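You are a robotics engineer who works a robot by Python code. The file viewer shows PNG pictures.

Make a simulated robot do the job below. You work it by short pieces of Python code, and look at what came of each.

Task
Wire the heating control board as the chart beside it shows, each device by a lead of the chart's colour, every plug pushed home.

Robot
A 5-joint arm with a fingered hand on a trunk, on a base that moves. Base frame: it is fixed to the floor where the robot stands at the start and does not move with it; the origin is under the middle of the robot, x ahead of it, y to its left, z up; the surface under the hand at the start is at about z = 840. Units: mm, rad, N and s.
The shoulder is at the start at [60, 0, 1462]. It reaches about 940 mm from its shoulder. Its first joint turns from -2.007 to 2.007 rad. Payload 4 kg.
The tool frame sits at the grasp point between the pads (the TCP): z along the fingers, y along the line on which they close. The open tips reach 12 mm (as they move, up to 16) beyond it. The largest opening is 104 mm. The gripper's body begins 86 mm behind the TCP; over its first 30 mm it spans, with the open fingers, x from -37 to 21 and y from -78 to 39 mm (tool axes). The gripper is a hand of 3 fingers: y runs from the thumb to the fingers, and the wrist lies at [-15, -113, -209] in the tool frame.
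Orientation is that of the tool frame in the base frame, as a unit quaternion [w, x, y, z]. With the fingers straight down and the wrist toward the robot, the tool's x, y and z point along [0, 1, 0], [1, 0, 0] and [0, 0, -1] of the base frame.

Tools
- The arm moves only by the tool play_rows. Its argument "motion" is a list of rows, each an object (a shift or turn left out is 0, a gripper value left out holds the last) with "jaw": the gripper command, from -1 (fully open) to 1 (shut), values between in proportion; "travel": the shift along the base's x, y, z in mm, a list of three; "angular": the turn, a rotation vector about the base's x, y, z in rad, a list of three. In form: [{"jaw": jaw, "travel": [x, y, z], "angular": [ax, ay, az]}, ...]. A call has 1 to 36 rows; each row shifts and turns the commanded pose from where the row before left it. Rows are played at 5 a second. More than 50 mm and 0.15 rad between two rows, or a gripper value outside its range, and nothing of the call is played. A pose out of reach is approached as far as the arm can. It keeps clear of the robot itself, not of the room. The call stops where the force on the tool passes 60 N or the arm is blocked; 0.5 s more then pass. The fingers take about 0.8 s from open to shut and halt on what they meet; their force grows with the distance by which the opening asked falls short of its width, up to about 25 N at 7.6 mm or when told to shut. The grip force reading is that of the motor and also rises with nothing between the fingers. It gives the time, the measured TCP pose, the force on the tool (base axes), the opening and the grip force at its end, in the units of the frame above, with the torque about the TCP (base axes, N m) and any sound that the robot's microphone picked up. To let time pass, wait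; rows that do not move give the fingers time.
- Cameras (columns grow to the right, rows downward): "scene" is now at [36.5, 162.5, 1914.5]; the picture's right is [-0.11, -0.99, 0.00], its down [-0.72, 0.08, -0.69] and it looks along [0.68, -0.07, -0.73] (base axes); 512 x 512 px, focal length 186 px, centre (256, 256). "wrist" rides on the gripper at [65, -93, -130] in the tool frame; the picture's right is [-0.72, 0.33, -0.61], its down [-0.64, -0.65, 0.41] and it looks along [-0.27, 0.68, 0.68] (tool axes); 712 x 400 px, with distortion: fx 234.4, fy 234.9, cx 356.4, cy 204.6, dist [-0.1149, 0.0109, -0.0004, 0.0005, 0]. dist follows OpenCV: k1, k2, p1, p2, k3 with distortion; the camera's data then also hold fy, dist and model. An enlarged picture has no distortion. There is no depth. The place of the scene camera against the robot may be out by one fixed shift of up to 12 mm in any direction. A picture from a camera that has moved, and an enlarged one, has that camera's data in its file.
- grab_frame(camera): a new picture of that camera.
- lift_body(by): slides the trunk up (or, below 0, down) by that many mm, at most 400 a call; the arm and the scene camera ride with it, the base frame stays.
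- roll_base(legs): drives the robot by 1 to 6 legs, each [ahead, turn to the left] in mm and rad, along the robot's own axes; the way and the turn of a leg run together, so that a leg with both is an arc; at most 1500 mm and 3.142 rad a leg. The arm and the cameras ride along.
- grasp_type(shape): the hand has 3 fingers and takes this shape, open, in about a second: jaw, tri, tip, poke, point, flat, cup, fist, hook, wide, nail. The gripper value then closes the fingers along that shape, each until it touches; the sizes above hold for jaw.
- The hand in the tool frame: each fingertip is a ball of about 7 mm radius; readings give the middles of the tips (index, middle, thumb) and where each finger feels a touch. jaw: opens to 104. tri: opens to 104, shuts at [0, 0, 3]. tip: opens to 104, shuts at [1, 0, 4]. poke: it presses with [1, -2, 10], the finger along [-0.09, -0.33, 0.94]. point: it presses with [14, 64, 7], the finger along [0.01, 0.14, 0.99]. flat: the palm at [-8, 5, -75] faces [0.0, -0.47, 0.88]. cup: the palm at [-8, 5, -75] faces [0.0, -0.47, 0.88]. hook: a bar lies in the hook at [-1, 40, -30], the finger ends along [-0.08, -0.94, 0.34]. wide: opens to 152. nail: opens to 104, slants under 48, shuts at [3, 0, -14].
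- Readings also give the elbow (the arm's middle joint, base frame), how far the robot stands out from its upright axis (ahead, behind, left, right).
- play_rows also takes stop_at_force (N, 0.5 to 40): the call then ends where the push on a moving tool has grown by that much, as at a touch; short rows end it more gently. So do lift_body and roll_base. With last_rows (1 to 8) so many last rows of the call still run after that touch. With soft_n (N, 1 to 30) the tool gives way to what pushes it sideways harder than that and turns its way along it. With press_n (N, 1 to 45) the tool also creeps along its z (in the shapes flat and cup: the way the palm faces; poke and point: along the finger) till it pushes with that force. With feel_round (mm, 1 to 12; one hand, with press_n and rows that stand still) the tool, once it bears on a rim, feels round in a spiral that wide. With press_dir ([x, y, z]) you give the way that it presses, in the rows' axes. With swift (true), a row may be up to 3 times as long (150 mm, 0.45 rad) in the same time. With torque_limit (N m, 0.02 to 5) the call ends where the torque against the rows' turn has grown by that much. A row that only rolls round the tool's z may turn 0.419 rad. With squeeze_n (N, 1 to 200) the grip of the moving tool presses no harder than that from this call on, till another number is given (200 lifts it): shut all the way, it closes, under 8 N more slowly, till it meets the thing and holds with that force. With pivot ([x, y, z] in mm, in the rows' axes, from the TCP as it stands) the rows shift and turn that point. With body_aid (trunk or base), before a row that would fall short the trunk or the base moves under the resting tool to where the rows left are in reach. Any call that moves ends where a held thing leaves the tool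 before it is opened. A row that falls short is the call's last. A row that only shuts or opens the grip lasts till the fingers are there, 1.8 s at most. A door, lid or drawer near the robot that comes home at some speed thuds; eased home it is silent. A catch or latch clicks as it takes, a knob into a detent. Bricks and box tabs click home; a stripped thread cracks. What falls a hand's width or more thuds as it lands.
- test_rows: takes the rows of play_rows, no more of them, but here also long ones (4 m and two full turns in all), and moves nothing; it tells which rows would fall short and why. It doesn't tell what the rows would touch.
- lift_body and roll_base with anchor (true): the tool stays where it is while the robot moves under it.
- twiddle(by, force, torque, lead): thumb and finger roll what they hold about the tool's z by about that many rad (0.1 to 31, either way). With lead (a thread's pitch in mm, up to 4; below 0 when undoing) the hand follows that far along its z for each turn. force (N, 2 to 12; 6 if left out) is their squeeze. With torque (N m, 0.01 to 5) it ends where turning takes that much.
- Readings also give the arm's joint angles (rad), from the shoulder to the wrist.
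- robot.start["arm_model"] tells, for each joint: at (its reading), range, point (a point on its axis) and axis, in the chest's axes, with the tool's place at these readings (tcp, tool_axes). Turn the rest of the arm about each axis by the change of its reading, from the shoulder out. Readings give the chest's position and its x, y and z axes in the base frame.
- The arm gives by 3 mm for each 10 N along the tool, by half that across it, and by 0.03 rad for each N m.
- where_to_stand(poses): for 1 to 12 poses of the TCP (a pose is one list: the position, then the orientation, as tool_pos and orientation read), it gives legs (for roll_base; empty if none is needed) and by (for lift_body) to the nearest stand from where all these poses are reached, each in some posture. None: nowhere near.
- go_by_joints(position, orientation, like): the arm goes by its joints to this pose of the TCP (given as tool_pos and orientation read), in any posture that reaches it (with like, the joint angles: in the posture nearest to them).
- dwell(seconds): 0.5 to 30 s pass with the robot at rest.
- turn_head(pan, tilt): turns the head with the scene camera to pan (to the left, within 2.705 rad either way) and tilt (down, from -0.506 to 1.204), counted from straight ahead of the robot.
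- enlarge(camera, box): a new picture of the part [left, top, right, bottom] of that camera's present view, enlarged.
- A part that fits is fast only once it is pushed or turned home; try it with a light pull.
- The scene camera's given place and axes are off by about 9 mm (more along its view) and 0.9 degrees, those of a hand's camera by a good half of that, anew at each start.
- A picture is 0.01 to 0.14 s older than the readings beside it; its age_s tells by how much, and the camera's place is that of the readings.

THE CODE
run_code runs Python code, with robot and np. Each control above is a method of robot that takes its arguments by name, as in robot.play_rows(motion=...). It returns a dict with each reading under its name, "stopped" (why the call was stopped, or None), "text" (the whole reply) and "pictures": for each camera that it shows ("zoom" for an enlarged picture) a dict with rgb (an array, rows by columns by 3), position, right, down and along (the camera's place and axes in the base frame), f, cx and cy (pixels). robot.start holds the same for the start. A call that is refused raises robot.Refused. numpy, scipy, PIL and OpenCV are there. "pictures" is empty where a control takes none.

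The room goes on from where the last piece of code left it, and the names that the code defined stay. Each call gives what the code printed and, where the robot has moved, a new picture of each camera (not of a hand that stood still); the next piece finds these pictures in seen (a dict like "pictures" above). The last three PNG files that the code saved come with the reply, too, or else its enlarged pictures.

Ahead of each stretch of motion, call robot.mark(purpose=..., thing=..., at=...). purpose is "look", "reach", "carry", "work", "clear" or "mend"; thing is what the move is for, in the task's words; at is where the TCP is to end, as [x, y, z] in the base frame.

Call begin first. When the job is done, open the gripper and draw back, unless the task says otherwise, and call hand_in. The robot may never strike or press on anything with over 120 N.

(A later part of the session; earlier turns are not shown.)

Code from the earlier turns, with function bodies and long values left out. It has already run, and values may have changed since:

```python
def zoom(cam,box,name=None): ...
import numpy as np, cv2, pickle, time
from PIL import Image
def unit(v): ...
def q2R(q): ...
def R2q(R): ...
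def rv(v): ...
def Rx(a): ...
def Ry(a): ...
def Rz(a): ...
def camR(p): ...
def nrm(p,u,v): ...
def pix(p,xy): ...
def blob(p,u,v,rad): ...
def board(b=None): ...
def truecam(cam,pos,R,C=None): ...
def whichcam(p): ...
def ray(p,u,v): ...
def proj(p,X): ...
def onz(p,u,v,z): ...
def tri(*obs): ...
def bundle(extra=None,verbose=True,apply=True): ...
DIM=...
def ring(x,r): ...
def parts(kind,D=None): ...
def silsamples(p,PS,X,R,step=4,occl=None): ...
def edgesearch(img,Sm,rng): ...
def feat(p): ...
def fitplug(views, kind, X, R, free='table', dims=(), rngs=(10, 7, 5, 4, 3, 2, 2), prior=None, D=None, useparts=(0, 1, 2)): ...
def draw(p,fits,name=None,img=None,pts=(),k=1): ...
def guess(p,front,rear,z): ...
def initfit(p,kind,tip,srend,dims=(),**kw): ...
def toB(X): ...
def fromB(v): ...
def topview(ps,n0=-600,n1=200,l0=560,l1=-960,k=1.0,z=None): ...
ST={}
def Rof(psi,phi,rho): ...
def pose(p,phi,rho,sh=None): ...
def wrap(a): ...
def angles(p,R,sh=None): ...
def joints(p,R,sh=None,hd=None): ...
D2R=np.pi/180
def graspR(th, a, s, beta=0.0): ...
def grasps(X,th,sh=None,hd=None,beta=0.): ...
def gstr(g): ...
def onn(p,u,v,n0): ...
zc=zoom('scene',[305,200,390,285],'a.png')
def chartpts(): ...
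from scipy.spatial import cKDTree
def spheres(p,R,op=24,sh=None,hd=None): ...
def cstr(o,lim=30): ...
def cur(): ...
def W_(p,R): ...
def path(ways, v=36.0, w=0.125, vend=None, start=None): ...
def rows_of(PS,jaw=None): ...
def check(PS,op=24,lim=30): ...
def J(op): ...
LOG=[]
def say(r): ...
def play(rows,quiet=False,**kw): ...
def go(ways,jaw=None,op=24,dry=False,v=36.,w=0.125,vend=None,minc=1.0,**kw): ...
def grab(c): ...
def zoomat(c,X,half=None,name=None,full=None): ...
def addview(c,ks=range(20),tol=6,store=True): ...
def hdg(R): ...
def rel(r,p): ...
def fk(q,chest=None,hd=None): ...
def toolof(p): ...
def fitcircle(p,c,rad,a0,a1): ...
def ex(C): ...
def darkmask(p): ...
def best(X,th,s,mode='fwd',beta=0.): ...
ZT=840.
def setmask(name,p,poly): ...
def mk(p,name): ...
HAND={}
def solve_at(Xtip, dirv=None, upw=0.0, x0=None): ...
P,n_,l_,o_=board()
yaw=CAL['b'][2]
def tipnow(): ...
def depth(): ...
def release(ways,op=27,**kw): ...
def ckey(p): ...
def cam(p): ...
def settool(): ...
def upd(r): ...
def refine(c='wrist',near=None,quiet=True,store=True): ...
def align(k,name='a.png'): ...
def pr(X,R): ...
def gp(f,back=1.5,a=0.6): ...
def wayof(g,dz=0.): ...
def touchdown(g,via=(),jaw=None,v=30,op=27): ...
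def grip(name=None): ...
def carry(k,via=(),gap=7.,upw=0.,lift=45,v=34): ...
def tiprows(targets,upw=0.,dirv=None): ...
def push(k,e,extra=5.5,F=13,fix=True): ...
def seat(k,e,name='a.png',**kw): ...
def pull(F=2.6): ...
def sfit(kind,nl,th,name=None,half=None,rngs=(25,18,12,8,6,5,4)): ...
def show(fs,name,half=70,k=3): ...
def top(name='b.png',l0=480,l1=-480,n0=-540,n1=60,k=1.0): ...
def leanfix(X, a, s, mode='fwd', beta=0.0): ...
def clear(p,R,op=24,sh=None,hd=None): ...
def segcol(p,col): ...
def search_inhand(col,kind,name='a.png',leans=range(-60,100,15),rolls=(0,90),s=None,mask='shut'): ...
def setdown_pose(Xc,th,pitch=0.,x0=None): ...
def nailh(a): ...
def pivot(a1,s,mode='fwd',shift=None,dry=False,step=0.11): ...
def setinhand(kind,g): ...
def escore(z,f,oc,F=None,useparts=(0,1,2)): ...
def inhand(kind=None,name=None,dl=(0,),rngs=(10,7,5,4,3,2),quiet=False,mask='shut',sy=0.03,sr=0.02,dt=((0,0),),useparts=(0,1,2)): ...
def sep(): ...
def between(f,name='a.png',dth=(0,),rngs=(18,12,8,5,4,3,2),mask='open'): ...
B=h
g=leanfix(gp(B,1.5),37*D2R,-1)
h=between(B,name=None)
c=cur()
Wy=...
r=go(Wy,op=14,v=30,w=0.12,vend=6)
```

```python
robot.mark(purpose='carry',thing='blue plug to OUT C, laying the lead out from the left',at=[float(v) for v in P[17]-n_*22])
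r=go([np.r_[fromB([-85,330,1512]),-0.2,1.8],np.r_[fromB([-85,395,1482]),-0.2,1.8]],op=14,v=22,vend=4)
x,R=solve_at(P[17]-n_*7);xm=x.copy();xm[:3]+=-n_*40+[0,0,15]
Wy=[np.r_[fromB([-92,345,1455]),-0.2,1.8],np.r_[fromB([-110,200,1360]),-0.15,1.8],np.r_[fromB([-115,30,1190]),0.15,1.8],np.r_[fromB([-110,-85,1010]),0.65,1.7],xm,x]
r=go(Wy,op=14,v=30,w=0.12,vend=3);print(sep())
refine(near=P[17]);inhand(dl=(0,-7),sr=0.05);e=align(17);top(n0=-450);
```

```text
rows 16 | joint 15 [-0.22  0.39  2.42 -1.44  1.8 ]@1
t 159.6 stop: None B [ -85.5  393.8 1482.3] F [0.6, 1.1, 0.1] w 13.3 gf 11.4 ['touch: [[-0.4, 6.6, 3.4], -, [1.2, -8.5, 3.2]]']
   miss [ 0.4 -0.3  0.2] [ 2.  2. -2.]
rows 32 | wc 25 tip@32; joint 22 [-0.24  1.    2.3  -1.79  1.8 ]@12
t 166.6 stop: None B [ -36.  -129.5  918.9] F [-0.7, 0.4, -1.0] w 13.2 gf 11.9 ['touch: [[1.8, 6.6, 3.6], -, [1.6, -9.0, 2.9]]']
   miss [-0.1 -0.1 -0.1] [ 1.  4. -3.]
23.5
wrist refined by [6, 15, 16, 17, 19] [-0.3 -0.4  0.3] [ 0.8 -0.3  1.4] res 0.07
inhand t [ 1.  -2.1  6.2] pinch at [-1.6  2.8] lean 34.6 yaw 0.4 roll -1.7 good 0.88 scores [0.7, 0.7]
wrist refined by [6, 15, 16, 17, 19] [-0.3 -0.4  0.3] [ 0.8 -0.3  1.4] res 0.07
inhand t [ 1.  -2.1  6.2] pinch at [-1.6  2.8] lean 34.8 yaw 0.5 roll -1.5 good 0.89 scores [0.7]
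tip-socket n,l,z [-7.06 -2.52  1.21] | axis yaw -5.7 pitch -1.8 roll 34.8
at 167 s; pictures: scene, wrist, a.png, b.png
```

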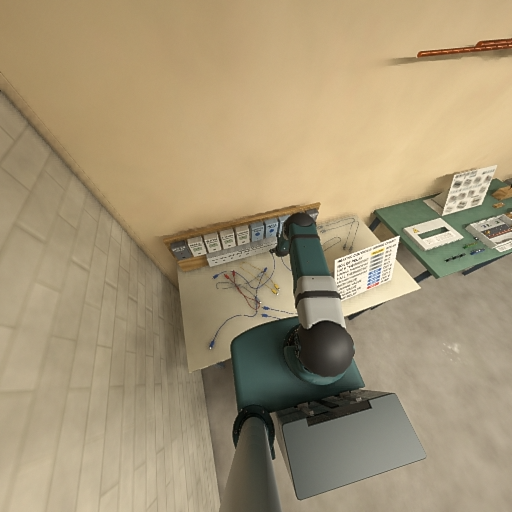

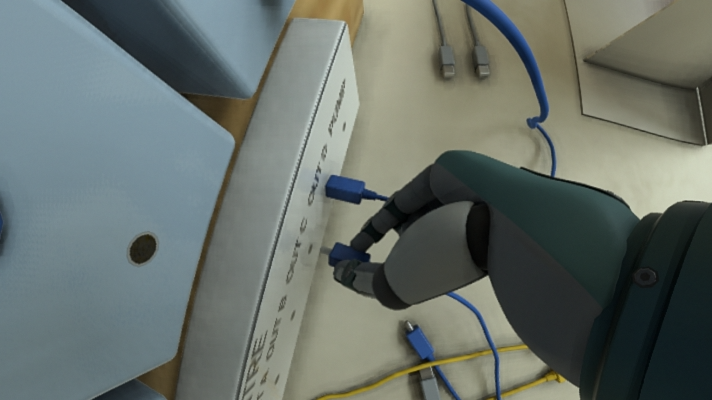

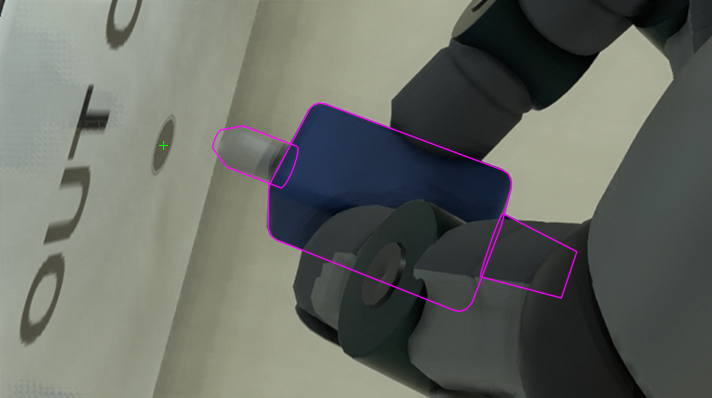

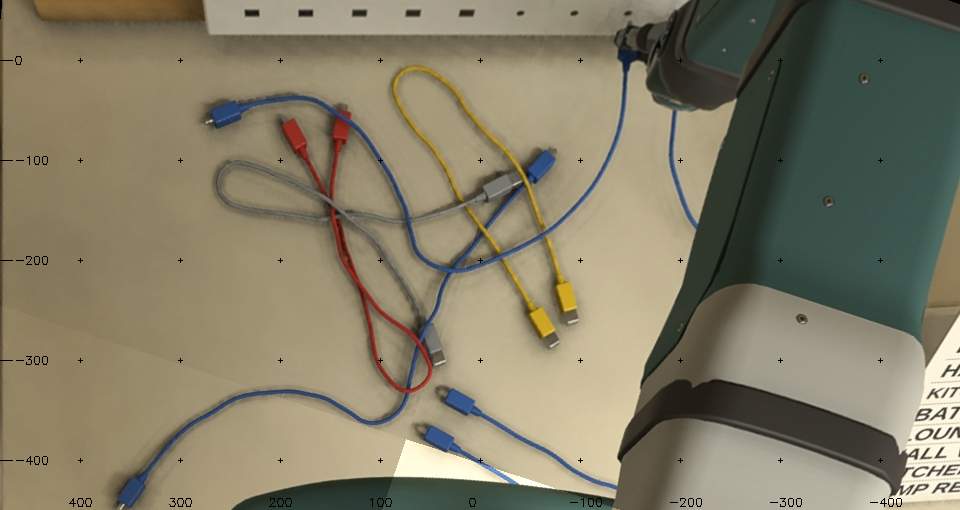

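```python
x,R=solve_at(P[17]+n_*10);C,rr,nm,q,m=spheres(x[:3],R,14);print('cam at',toB(C[nm.index('cam')]),cstr(clear(x[:3],R,14)))
e=seat(17,e);print(sep())
```

```text
cam at [ -39.6  -129.03 1089.98] dev 18 cam; wc 8 tip
t 169.3 stop: stopped in row 10: the force on the tool changed by as much as was asked; the commanded pose now lies on the row's line, as far along as the tool got B [ -22.8 -130.5  917.7] F [-3.4, -1.1, 0.9] w 13.5 gf 23.8 ['touch: [[0.9, 7.3, 2.4], -, [-0.3, -7.8, 2.0]]']
wrist refined by [6, 15, 16, 19] [-0.2 -0.5  0.3] [ 1.6 -0.   1.2] res 0.10
inhand t [-0.4 -1.2  5.4] pinch at [-1.5  3.3] lean 31.4 yaw -5.5 roll -3.8 good 0.90 scores [0.69]
tip-socket n,l,z [4.25 0.06 1.3 ] | axis yaw 3.1 pitch 6.0 roll 28.7
23.0
at 169 s; pictures: scene, wrist, a.png
```

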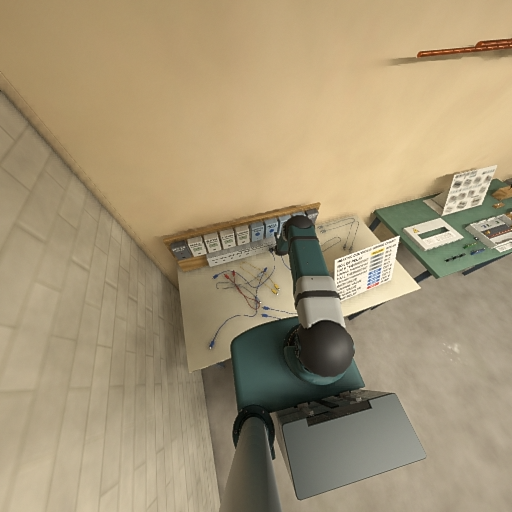

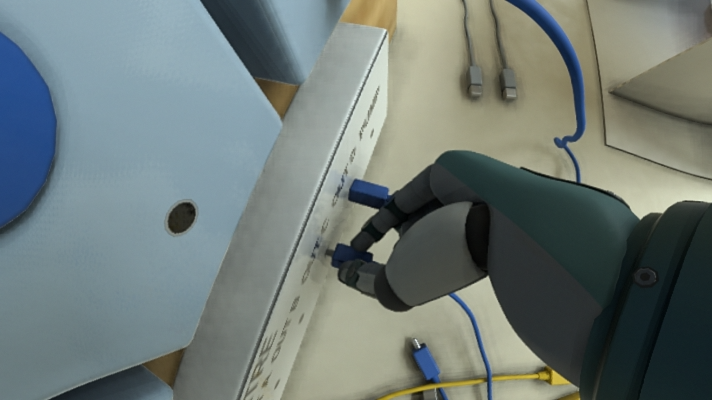

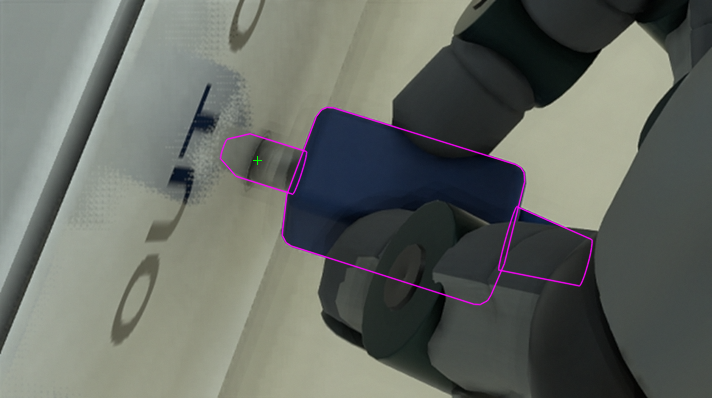

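```python
lat=-(e-n_*(e@n_))*0.7
r=play(tiprows([lat-n_*0.5]+[lat+n_*d for d in (1,2.5,4,5.5,7,8.5,10)],dirv=n_),stop_at_force=14)
if 'snap' in r['text']: pull()
e=align(17);print(sep())
```

```text
t 171.2 stop: None B [ -17.  -128.6  919. ] F [-11.8, -2.5, 1.5] w 13.6 gf 24.5 ['touch: [[1.5, 7.3, 2.9], -, [0.0, -7.4, 1.6]]', 'heard: snap']
t 172.4 stop: None B [ -20.  -128.3  920. ] F [3.2, -0.5, -0.8] w 12.4 gf 25.3 ['mean force: [3.06, -0.28, -0.49]', 'touch: [[0.7, 6.4, 3.0], -, [1.9, -7.8, 2.9]]']
wrist refined by [6, 16, 19] [ 0.8  0.7 -0.4] [0.5 0.1 0.1] res 0.07
inhand t [ 1.6 -1.6  6.3] pinch at [-1.5  3.4] lean 30.6 yaw -2.2 roll -1.0 good 0.93 scores [0.61]
tip-socket n,l,z [ 9.48 -0.36  1.38] | axis yaw -3.0 pitch -1.0 roll 35.0
23.6
at 172 s; pictures: scene, wrist, a.png
```

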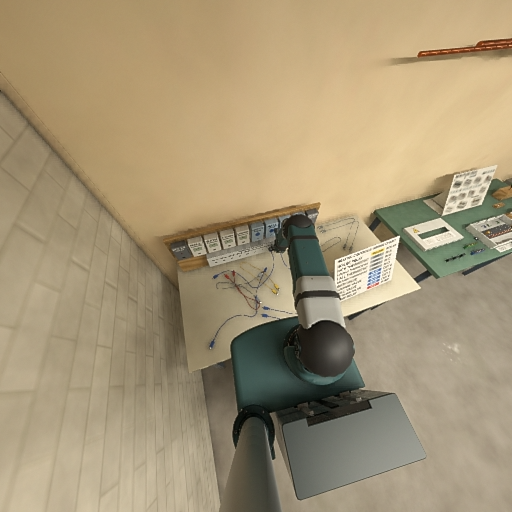

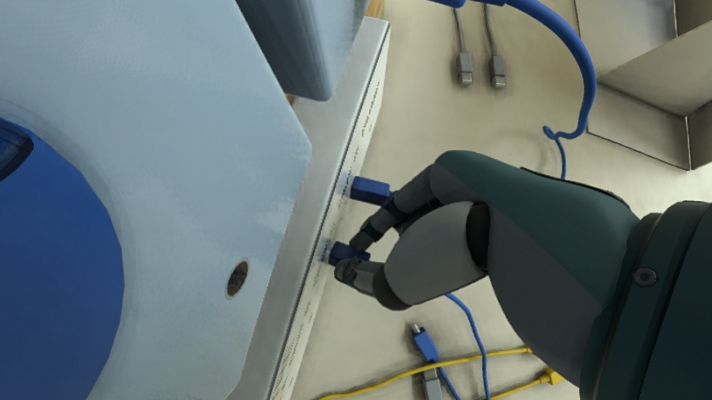

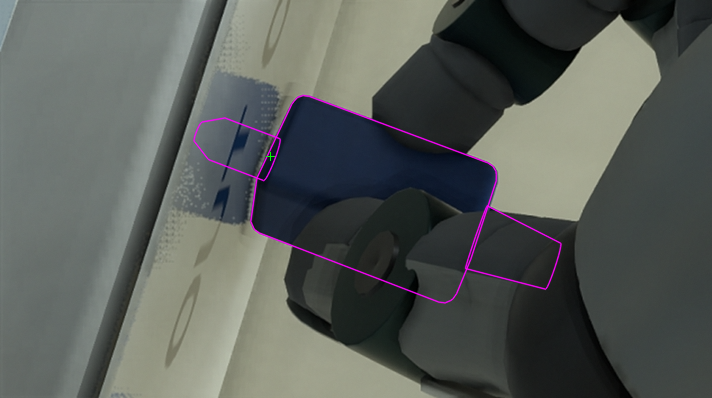

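```python
hb=ST['hd']+52*D2R;pk=ST['sh']+490*np.array([np.cos(hb),np.sin(hb),0]);pk[2]=1160
robot.mark(purpose='clear',thing='blue plug in OUT C',at=[float(v) for v in pk])
r=release([np.r_[fromB([-130,-60,1030]),1.0,1.5],np.r_[pk,0.75,0.85]],v=40,w=0.14)
zoomat('scene',P[17],half=30,name='a.png')
print(toB(ST['chest']),np.degrees(ST['hd']-yaw),r['robot x, y, heading'],r['stands out'])
top(n0=-450);
```

```text
rows 20 | dev 9 cam@1; wc 15 tip@1; joint 11 [-0.48  0.85  2.45 -0.93  1.07]@14
t 177.7 stop: None B [-286.4  378.1 1158.4] F [-0.4, 0.0, 0.1] w 27.2 gf 0.1 []
   miss [-1.5  0.1 -0.8]
[-687.1    36.38 1461.2 ] -6.50386510176211 [203.7, -0.3, -0.004] [416.0, 286.0, 401.0, 326.0]
at 178 s; pictures: scene, wrist, a.png, b.png
```

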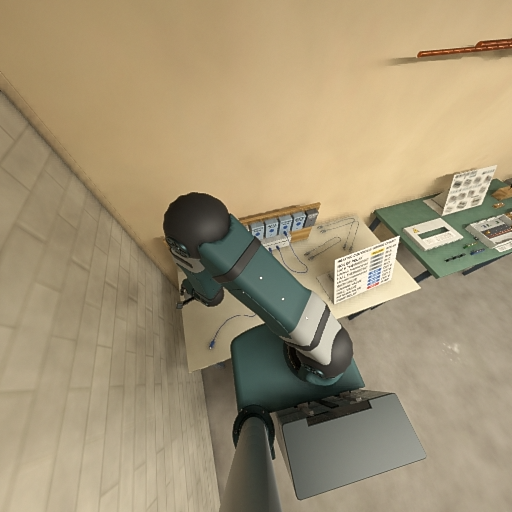

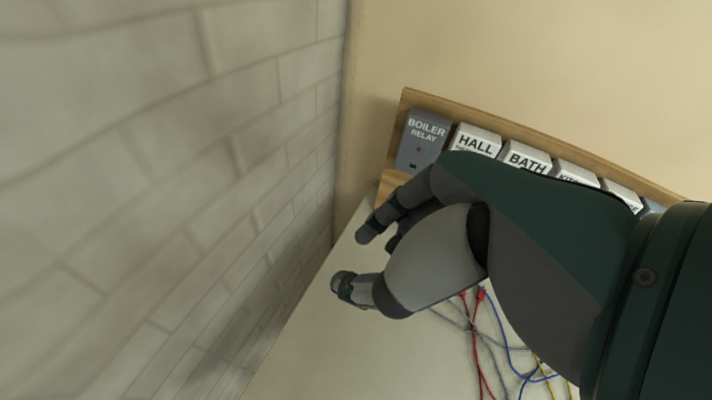

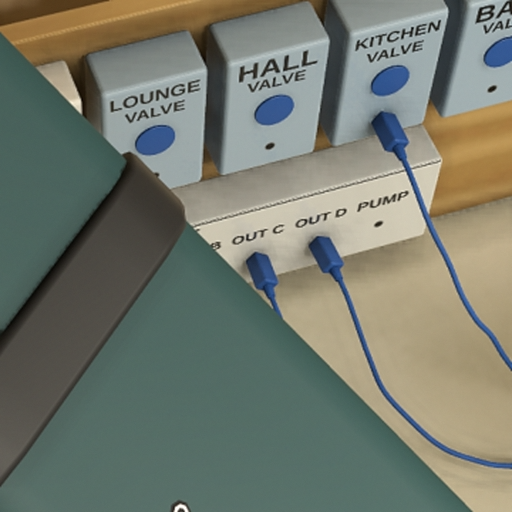

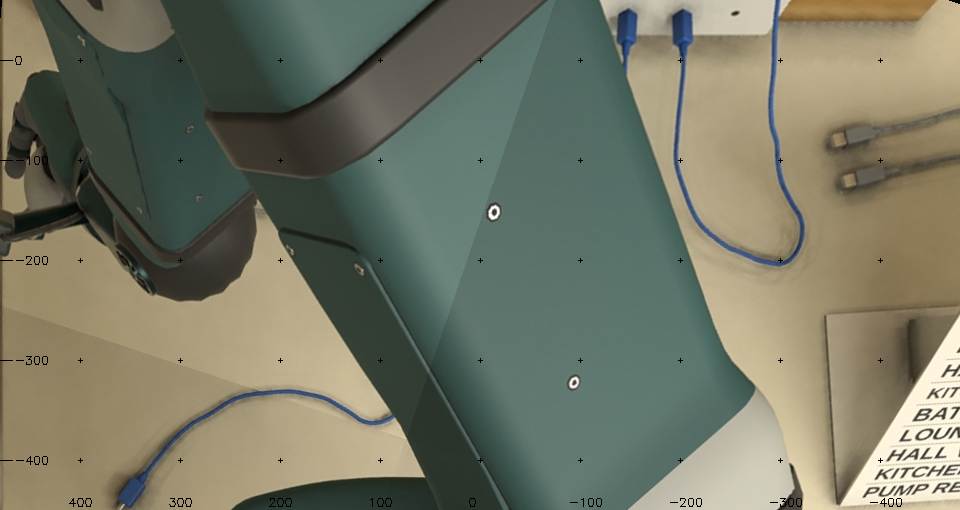

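```python
robot.mark(purpose='reach',thing='stand on the right, for the square sockets',at=[float(v) for v in fromB([-170,60,1160])])
r=upd(robot.roll_base(legs=[[-60,0],[88,-1.457],[103,0]]));say(r)
b=toB(ST['chest']);hb=wrap(ST['hd']-yaw);print(b,np.degrees(hb),r['robot x, y, heading'],r['stands out'])
rad=(-518-b[0])/np.sin(-hb);print(rad,b[1]-rad*(1-np.cos(hb)))
```

```text
t 183.4 stop: None B [-311.6 -481.1 1158.8] F [-0.5, -0.1, 0.7] w 27.2 gf 0.0 []
[-693.57 -121.09 1461.6 ] -90.03877935620756 [211.7, -157.5, -1.456] [416.0, 286.0, 401.0, 326.0]
175.57348088674271 -296.7852086215323
at 183 s; pictures: scene, wrist
```

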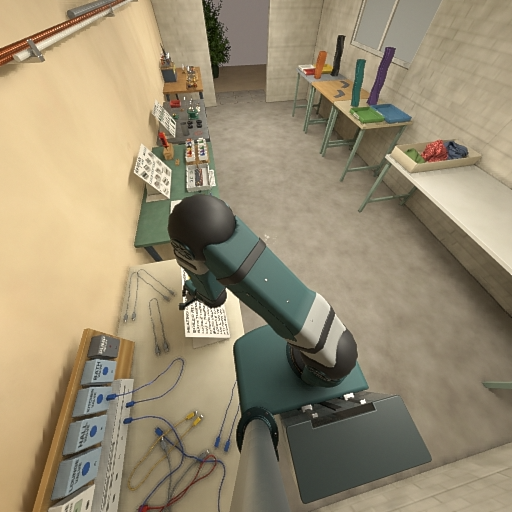

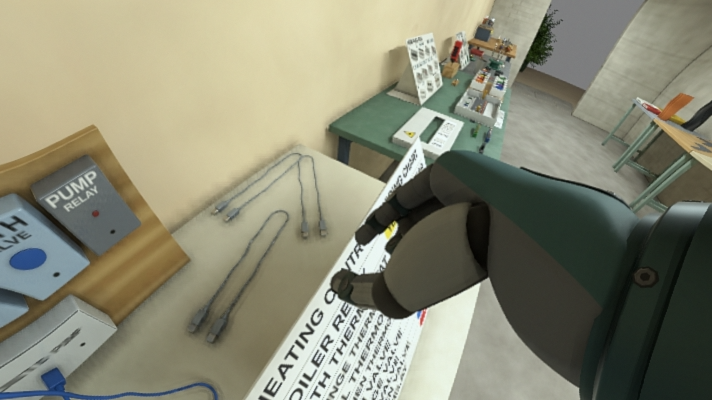

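```python
sf=grab('scene');wf=ST['wf']
T=[zoom('scene',[x,y,x+85,y+85]) for x in (105,170) for y in (255,330)]
im=topview(T,-480,170,-150,-930,1.2);Image.fromarray(im).save('a.png')
zc2=zoom('scene',[160,255,250,345],'b.png')
zw=zoom('wrist',[170,140,350,350],'c.png')
```

```text
at 183 s; pictures: a.png, b.png, c.png
```

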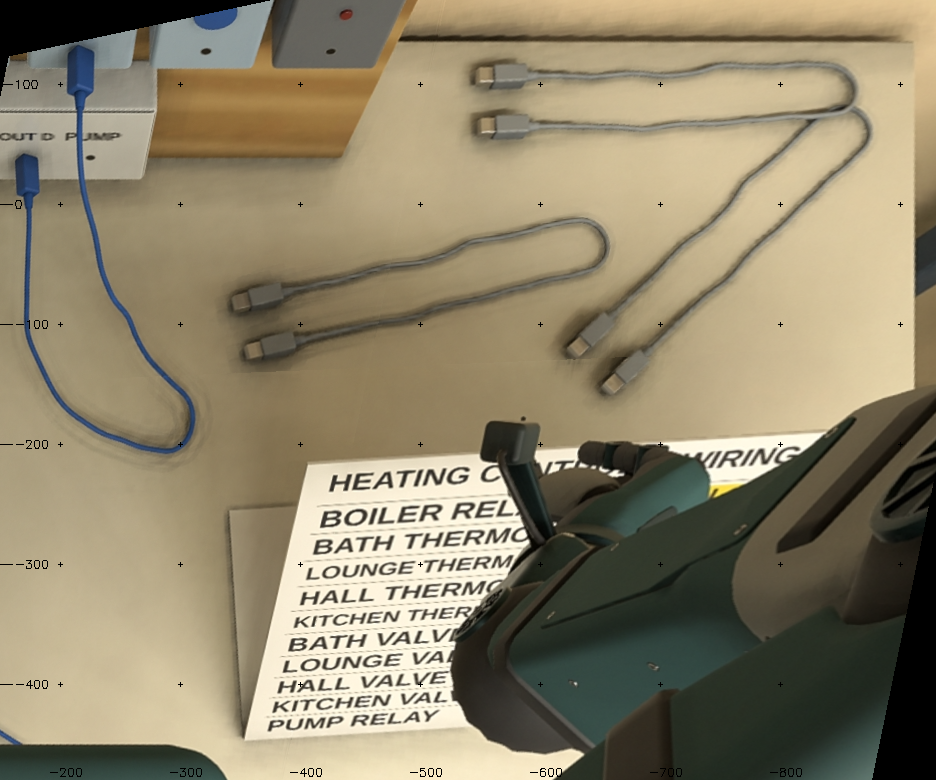

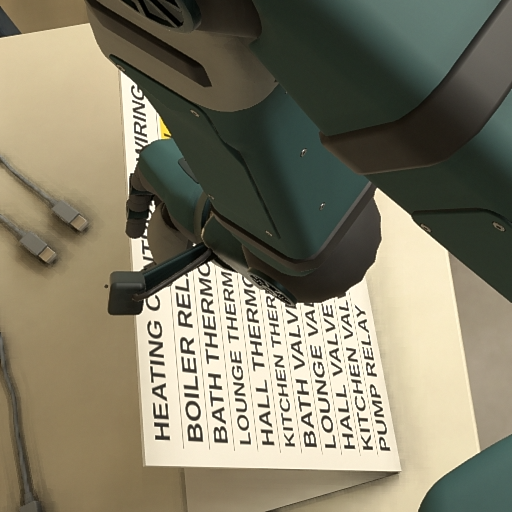

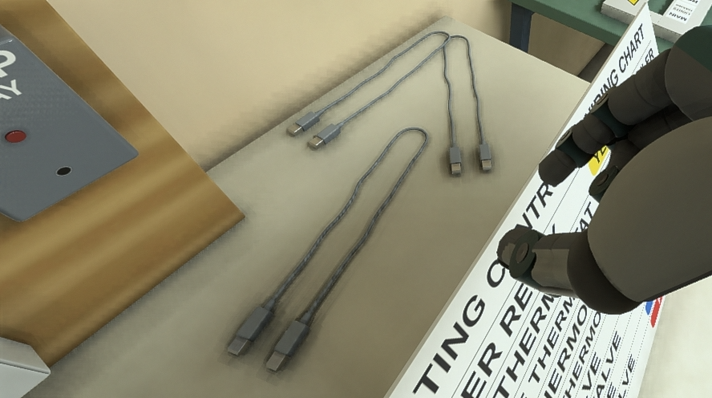

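```python
G={}
for k,(a,b,t) in dict(g2a=(-77,-372,100),g2b=(-118,-383,100),g3a=(107,-577,90),g3b=(65,-578,90),g4a=(-103,-648,136),g4b=(-134,-676,136)).items():
    G[k]=sfit('rect',(a,b),t,rngs=(12,8,6,5,4))
show(list(G.values())[:3],'a.png');show(list(G.values())[3:],'b.png')
tl=tri((zc2,142,465),(zc,86,181));tr=tri((zw,646,2),(zc,447,62));bl=tri((zc2,400,472),(zc,92,446))
print(toB(tl[0]),tl[1],toB(tr[0]),tr[1],toB(bl[0]),bl[1],toB(onz(zc,411,321,843)))
dd=-(hb);r=upd(robot.roll_base(legs=[[float(rad*dd),float(dd)]]));say(r)
print(toB(ST['chest']),toB(ST['sh']),np.degrees(wrap(ST['hd']-yaw)))
top(name='c.png',n0=-450);
```

```text
rect [ -78.1 -370.2] heading 103.9 good 0.99
rect [-117.9 -383.6] heading 102.8 good 0.82
rect [ 105.4 -576.8] heading 93.7 good 0.81
rect [  63.5 -577.9] heading 94.4 good 0.87
rect [-103.6 -648.2] heading 132.9 good 0.94
rect [-136.7 -674.7] heading 132.8 good 0.94
[-298.13 -343.75 1110.78] [2.1, 2.1] [-270.88 -767.59 1106.56] [1.1, 1.1] [-447.92 -351.05  855.36] [1.6, 1.6] [-415.51 -780.91  843.  ]
t 187.5 stop: None B [-158.4   85.1 1160. ] F [0.3, 0.1, 0.3] w 27.2 gf 0.0 ['cut short: leg 1']
[-520.48 -297.   1460.3 ] [-460.48 -297.51 1460.31] -0.4886396686486546
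at 188 s; pictures: scene, wrist, a.png, b.png, c.png
```

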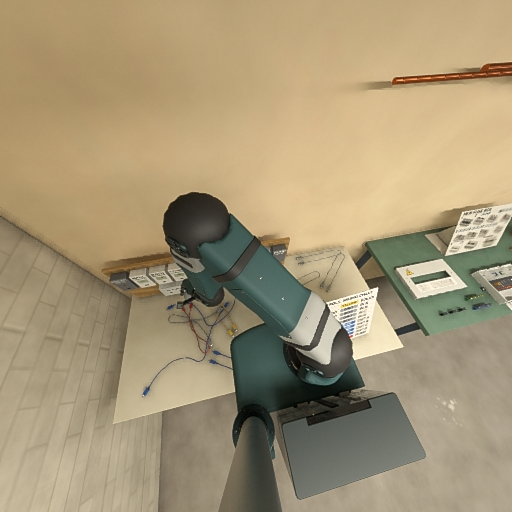

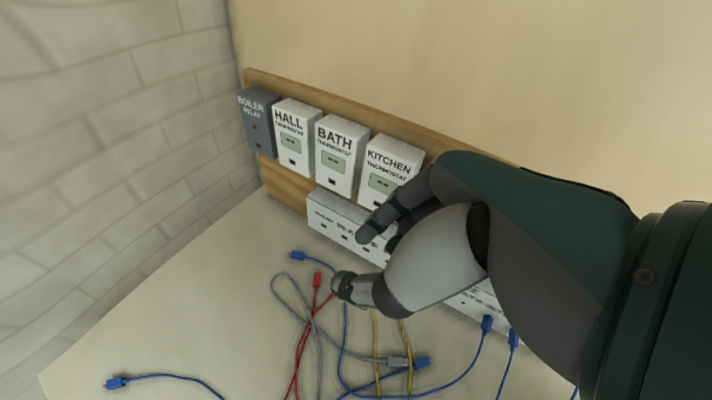

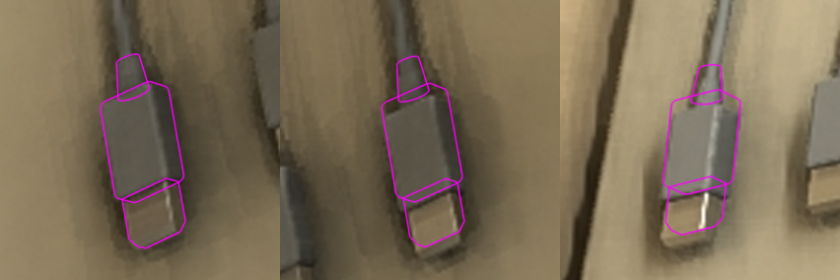

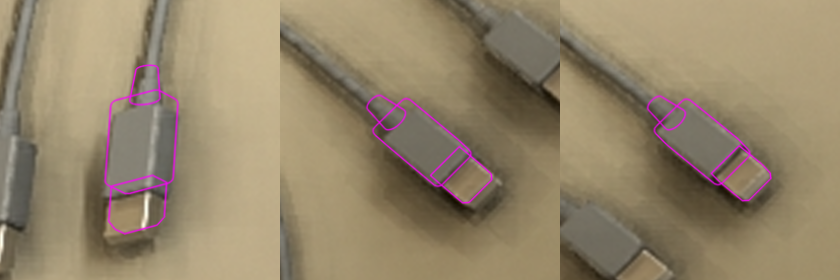

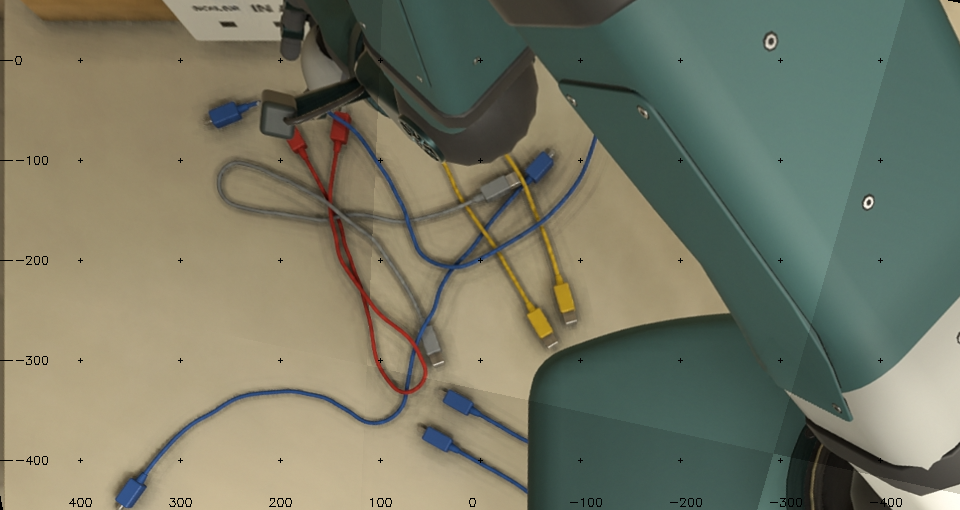

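```python
print(r['text'])
CHART=np.array([[-450,-350,845],[-420,-781,845],[-271,-770,1110],[-298,-343,1112]],float);CT=cKDTree(chartpts())
refine();refine('scene')
z=zoomat('wrist',fromB([-55,255,846]));A=fitplug([(z,None)],'round',fromB([-55,255,ZT+6.35]),Rz(108*D2R+yaw),rngs=(25,16,10,6,4,3));print(toB(A['X']),np.degrees(hdg(A['R'])-yaw),A['good']);draw(z,[A],'a.png')
g=best(gp(A,1.5),hdg(A['R']),-1);print(gstr(g),cstr(clear(g['p'],g['R'],27)))
setinhand('round',g);HAND['tip']=HAND['t']+HAND['M'][:,0]*23.65
x,R=solve_at(P[6]+n_*10);print(np.degrees(x[3:]),cstr(clear(x[:3],R,14)))
```

```text
time_s: 187.5
tool_pos: [722.2, 107.9, 1160.0]
orientation: [-0.239, 0.575, 0.766, 0.16]
contact_force: [0.3, 0.1, 0.3]
torque: [-0.01, 0.0, 0.01]
grip_width: 27.2
gripper_force: 0.0
shape: tip
fingertips: [[-0.2, 21.2, 4.2], [-9.2, -3.8, -46.6], [1.2, -21.8, 2.8]]
joint angles: [-0.834, 0.768, 0.0, 2.311, 0.0, -0.756, 0.853]
elbow: [619.9, -93.8, 1679.5]
trunk travel left (down, up): [-975.0, 15.0]
robot x, y, heading: [403.6, -310.9, 0.103]
stands out: [415.0, 286.0, 401.0, 326.0]
chest position: [405.4, -312.5, 1460.3]
chest axes: [[0.9946, 0.1041, 0.0002], [-0.1041, 0.9946, -0.0002], [-0.0003, 0.0002, 1.0]]
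head pan, tilt: [-0.201, 1.0]
cut short: leg 1
wrist refined by [0, 1, 2, 10, 11, 12, 16] [-1.3  0.5  0.1] [-1.1 -1.3  0.5] res 0.08
scene refined by [0, 1, 2, 3, 10] [-0.3  0.   0.2] [ 0.  -0.1  0.1] res 0.05
[-55.62 254.53 846.35] 111.99803493598122 1.0
(R fwd a=24 m=0.17) wc -2 palm; tips 4 tip; table 21 thb; joint 17 [-0.89  1.9   0.66 -0.18  0.65]
[ 69.69 124.46] dev 7 tip
at 188 s; pictures: a.png
```

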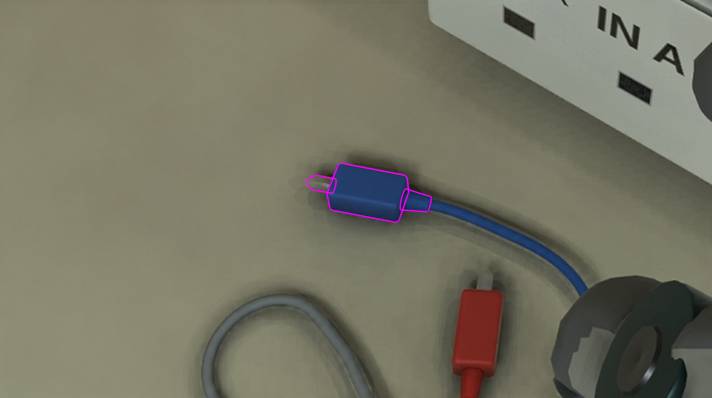

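```python
X=gp(A,0)-n_*4
robot.mark(purpose='reach',thing='second plug of the blue lead for the hall valve',at=[float(v) for v in X])
r=upd(robot.lift_body(by=-80));say(r)
g=leanfix(X,52*D2R,-1);print(gstr(g),np.degrees(wrap(g['th']-hdg(A['R']))),cstr(clear(g['p'],g['R'],33)))
pre=wayof(g,35);pre[:3]-=n_*15
r=go([pre],jaw=J(33),op=33)
refine(near=A['X']);z=zoomat('wrist',A['X'],half=130);draw(z,[A],'a.png')
zoomat('scene',A['X']+[0,0,40],half=35,name='b.png');
```

```text
t 189.1 stop: None B [-159.1   84.2 1078.5] F [-0.5, -0.4, -0.5] w 27.2 gf 0.1 []
(R fwd a=52 m=0.68) -17.671477177079908 wc 8 idx; tips 4 tip; table 13 mid
rows 10 | wc 22 idx@10; joint 30 [-0.84  0.82  2.27 -0.78  0.87]@1
t 191.6 stop: None B [-74.3 251.1 887.9] F [-0.5, -0.2, 0.5] w 32.9 gf 0.1 []
   miss [-0.4  0.3  0.5] [ 4.  0. -3.]
wrist refined by [0, 13] [-0.  -0.5 -0.5] [-2.8 -0.5  1.4] res 0.11
at 192 s; pictures: scene, wrist, a.png, b.png
```

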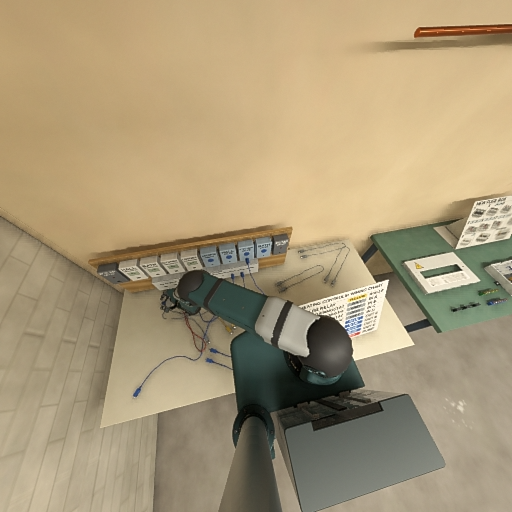

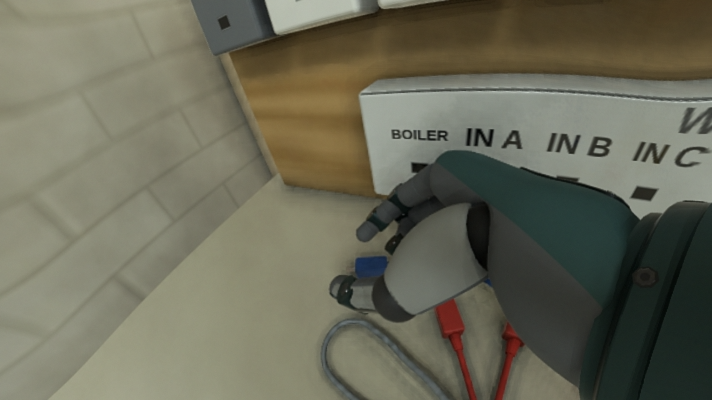

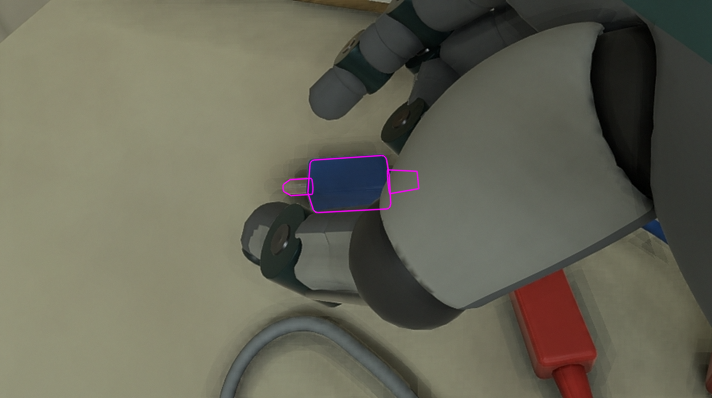

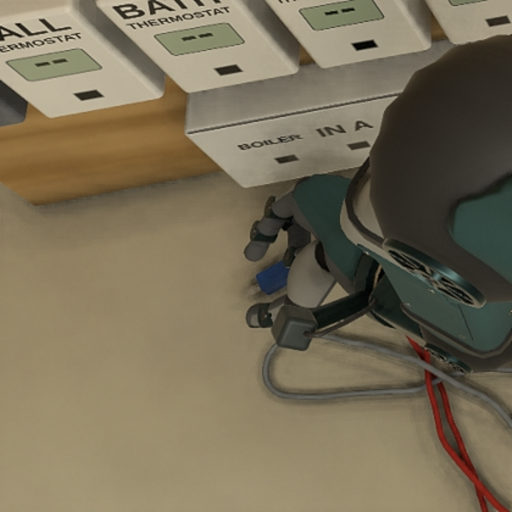

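```python
go([wayof(g,2.5)],v=16,vend=3,op=33,stop_at_force=5)
r=play([{'travel':[0,0,-1.5]}]*6,stop_at_force=2.0);h=between(A,name=None);print(sep())
r=play([{'jaw':1.0}]);print(sep())
g2=leanfix(fromB([-82,322,ZT+22]),50*D2R,-1);c=cur()
robot.mark(purpose='carry',thing='blue plug out from beside the wiring centre',at=[float(v) for v in g2['p']])
go([np.r_[fromB([-66,275,875]),c[3],c[4]],wayof(g2)],op=14,v=22);print(sep())
inhand(name='a.png',sr=0.12,dl=(0,-10,-20));top(n0=-450);
```

```text
rows 5 | wc 8 idx@5; tips 6 tip@5; table 16 mid@5
t 193.6 stop: None B [-58.5 251.5 853.8] F [-0.3, -0.5, -0.2] w 32.9 gf 0.1 []
   miss [ 1.2 -0.1 -1. ] [-1. -2. -2.]
t 195.0 stop: stopped in row 4: the force on the tool changed by as much as was asked; the commanded pose now lies on the row's line, as far along as the tool got B [-57.7 251.8 850.4] F [0.5, 1.0, 0.5] w 32.9 gf 0.1 ['touch: [-, -, [-4.7, -25.9, 10.8]]']
between: t [-2.3  2.8  4.6] along -1.8 yaw -17.7 heading 112.0 scores [0.88]
48.0
t 196.1 stop: None B [-57.9 251.8 850.4] F [0.3, 0.9, 1.7] w 6.8 gf 16.3 ['mean force: [-0.01, -0.17, 1.37]', 'touch: [[-0.1, 6.9, 4.3], -, [1.0, -9.6, 5.3]]']
25.3
rows 7 | wc 10 idx@1; tips 9 tip@1; table 19 mid@1
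t 197.9 stop: None B [-82.3 319.  865.5] F [-0.2, -0.4, -0.2] w 10.6 gf 11.2 ['touch: [[1.1, 6.5, 3.2], -, [0.7, -8.6, 3.1]]']
   miss [-0.3  0.1  1.2] [ 7. -4. -2.]
24.0
inhand t [-2.2 -0.7  3.7] pinch at [2.1 2.7] lean 50.3 yaw -6.6 roll 3.8 good 0.84 scores [0.76, 0.76, 0.68]
at 198 s; pictures: scene, wrist, a.png, b.png
```

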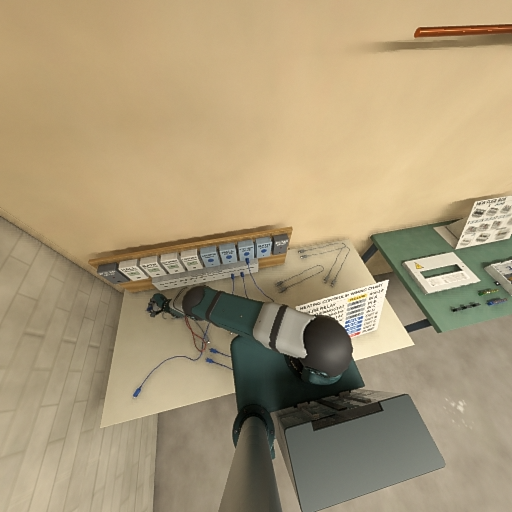

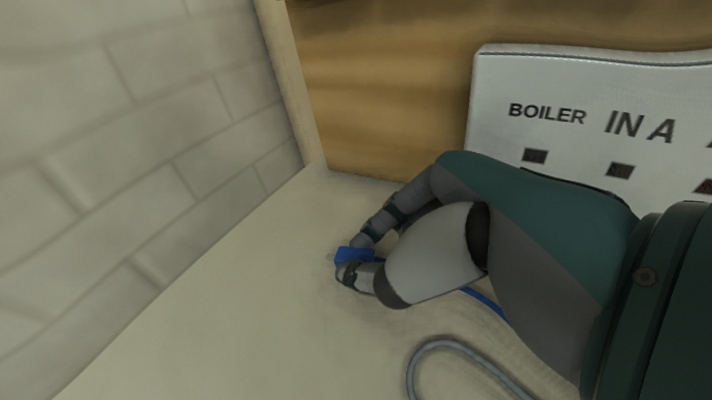

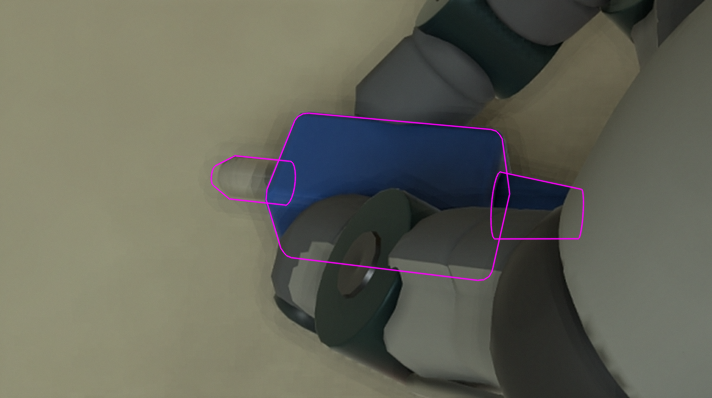

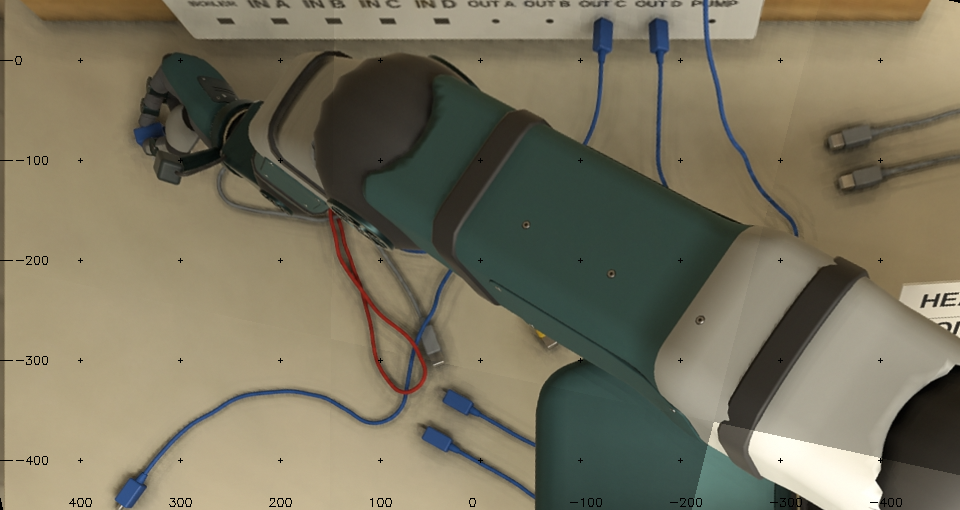

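```python
x,R=solve_at(P[6]-n_*7);xm=x.copy();xm[:3]+=-n_*25+[0,0,12];print(np.degrees(x[3:]))
c=cur()
Wy=[np.r_[fromB([-100,290,930]),c[3],c[4]+0.1],np.r_[fromB([-95,60,1090]),0.55,1.7],np.r_[fromB([-52,-290,1105]),0.75,1.95],np.r_[fromB([-56,-190,1095]),0.85,2.1],xm,x]
robot.mark(purpose='carry',thing='blue plug to the hall valve',at=[float(v) for v in x[:3]])
PS=go(Wy,op=14,v=32,dry=True)
```

```text
[ 54.47 156.6 ]
rows 34 | dev 20 tip@34; tips 29 tip@1; joint -4 [-0.09  0.85  2.61 -1.2   1.88]@22
at 198 s; pictures: none, as the robot has not moved
```

```python
Wy=[np.r_[fromB([-100,290,930]),c[3],c[4]+0.1],np.r_[fromB([-80,60,1075]),0.55,1.8],np.r_[fromB([-48,-280,1085]),0.8,2.15],np.r_[fromB([-52,-190,1085]),0.88,2.4],xm,x]
r=go(Wy,op=14,v=34,w=0.14,vend=3);print(sep())
refine(near=P[6]);inhand(dl=(0,-8),sr=0.05);e=align(6);top(n0=-450);
```

```text
rows 30 | dev 20 tip@30; tips 30 tip@1; joint 1 [-0.05  0.87  2.56 -1.11  2.08]@21
t 204.9 stop: None B [ -30.7 -129.9 1048.4] F [-0.3, -0.4, 0.2] w 10.5 gf 11.3 ['touch: [[0.7, 6.9, 3.5], -, [1.8, -7.2, 2.3]]']
   miss [1.9 0.  0.9] [-0. -3. -1.]
23.8
wrist refined by [5, 6, 10, 11, 12, 13, 19] [ 0.7 -0.1  0.8] [-1.   1.1  1.9] res 0.18
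inhand t [-0.1 -0.8  3.7] pinch at [1.7 1.4] lean 44.0 yaw 0.4 roll 3.5 good 0.81 scores [0.8, 0.8]
wrist refined by [5, 6, 10, 11, 12, 13, 19] [ 0.7 -0.1  0.7] [-1.1  1.2  2. ] res 0.13
inhand t [-0.1 -0.7  3.5] pinch at [1.8 1.2] lean 43.3 yaw -0.5 roll 2.1 good 0.84 scores [0.8]
tip-socket n,l,z [-4.35 -5.48  0.29] | axis yaw -8.9 pitch -2.7 roll 68.6
at 208 s; pictures: scene, wrist, a.png, b.png
```

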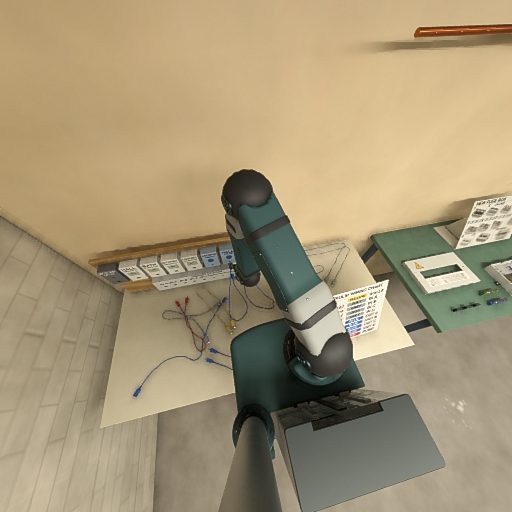

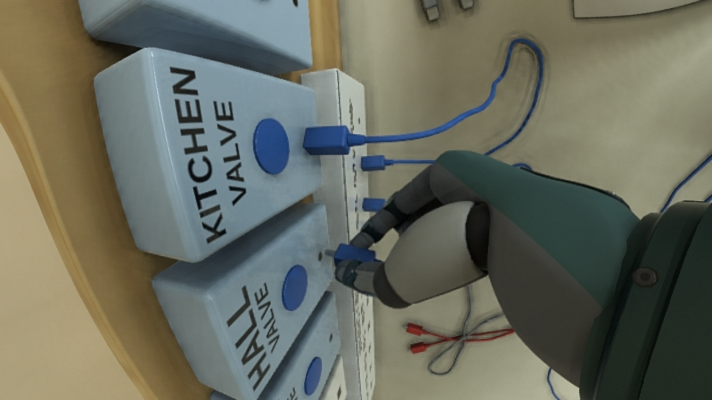

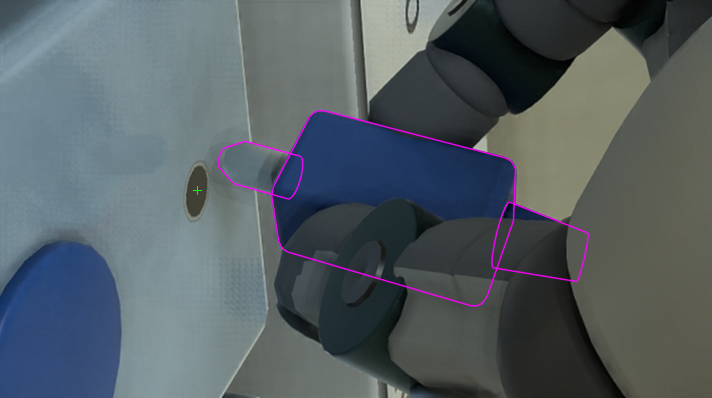

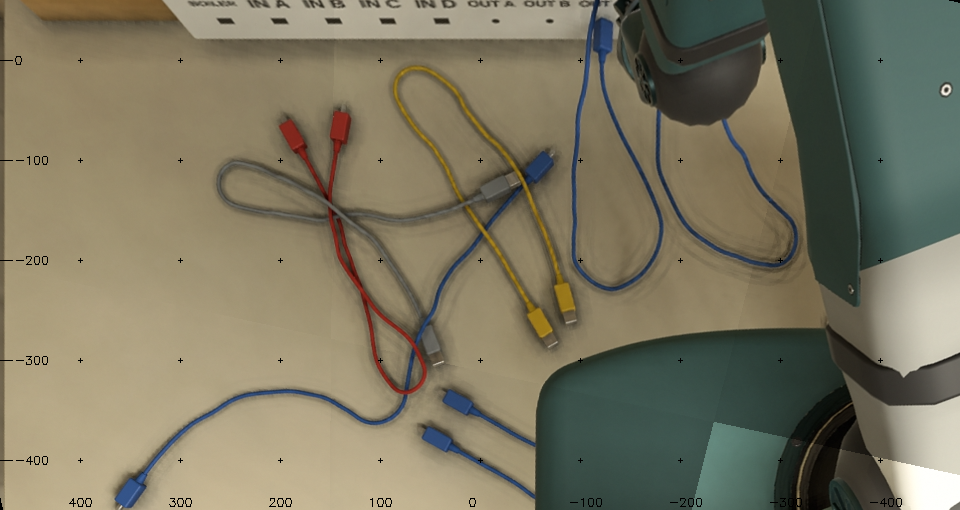

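```python
import inspect
import dis
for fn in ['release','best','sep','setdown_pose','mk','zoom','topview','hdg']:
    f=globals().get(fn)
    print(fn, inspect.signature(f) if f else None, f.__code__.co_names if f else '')
print(DIM); print(HAND['t'],HAND['M'],HAND['tip'])
e=align(6)
print(sep(), ST['q'], ST['r']['contact_force'])
Image.fromarray(grab('scene')['rgb']).resize((1024,1024)).save('b.png')
Image.fromarray(grab('wrist')['rgb']).save('c.png')
```

```text
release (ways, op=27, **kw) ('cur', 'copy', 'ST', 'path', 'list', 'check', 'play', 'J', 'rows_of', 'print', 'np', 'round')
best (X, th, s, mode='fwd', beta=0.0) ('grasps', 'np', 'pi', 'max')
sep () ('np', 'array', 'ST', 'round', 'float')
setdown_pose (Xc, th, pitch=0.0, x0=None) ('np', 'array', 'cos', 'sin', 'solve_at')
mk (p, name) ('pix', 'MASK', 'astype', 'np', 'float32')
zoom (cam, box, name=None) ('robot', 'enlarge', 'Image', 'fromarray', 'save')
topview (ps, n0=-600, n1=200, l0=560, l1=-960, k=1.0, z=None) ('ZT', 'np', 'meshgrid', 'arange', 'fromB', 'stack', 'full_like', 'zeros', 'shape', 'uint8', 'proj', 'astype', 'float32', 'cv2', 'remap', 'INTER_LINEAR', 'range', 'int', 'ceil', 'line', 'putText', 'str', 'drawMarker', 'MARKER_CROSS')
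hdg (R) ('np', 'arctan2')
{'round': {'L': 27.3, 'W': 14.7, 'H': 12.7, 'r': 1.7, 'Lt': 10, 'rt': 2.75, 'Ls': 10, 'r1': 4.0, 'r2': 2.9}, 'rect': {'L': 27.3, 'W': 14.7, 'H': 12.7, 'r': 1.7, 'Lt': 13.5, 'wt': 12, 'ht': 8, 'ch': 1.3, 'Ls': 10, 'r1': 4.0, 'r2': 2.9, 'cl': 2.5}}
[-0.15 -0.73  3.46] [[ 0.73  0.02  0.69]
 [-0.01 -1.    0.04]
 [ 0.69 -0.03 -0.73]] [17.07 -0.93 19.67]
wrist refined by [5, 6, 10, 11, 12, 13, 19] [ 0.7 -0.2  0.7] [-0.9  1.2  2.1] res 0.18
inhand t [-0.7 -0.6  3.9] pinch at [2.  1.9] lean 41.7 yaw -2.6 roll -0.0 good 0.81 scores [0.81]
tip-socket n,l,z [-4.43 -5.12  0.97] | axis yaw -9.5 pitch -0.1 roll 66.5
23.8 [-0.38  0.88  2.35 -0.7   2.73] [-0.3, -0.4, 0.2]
at 211 s; pictures: a.png, b.png, c.png
```

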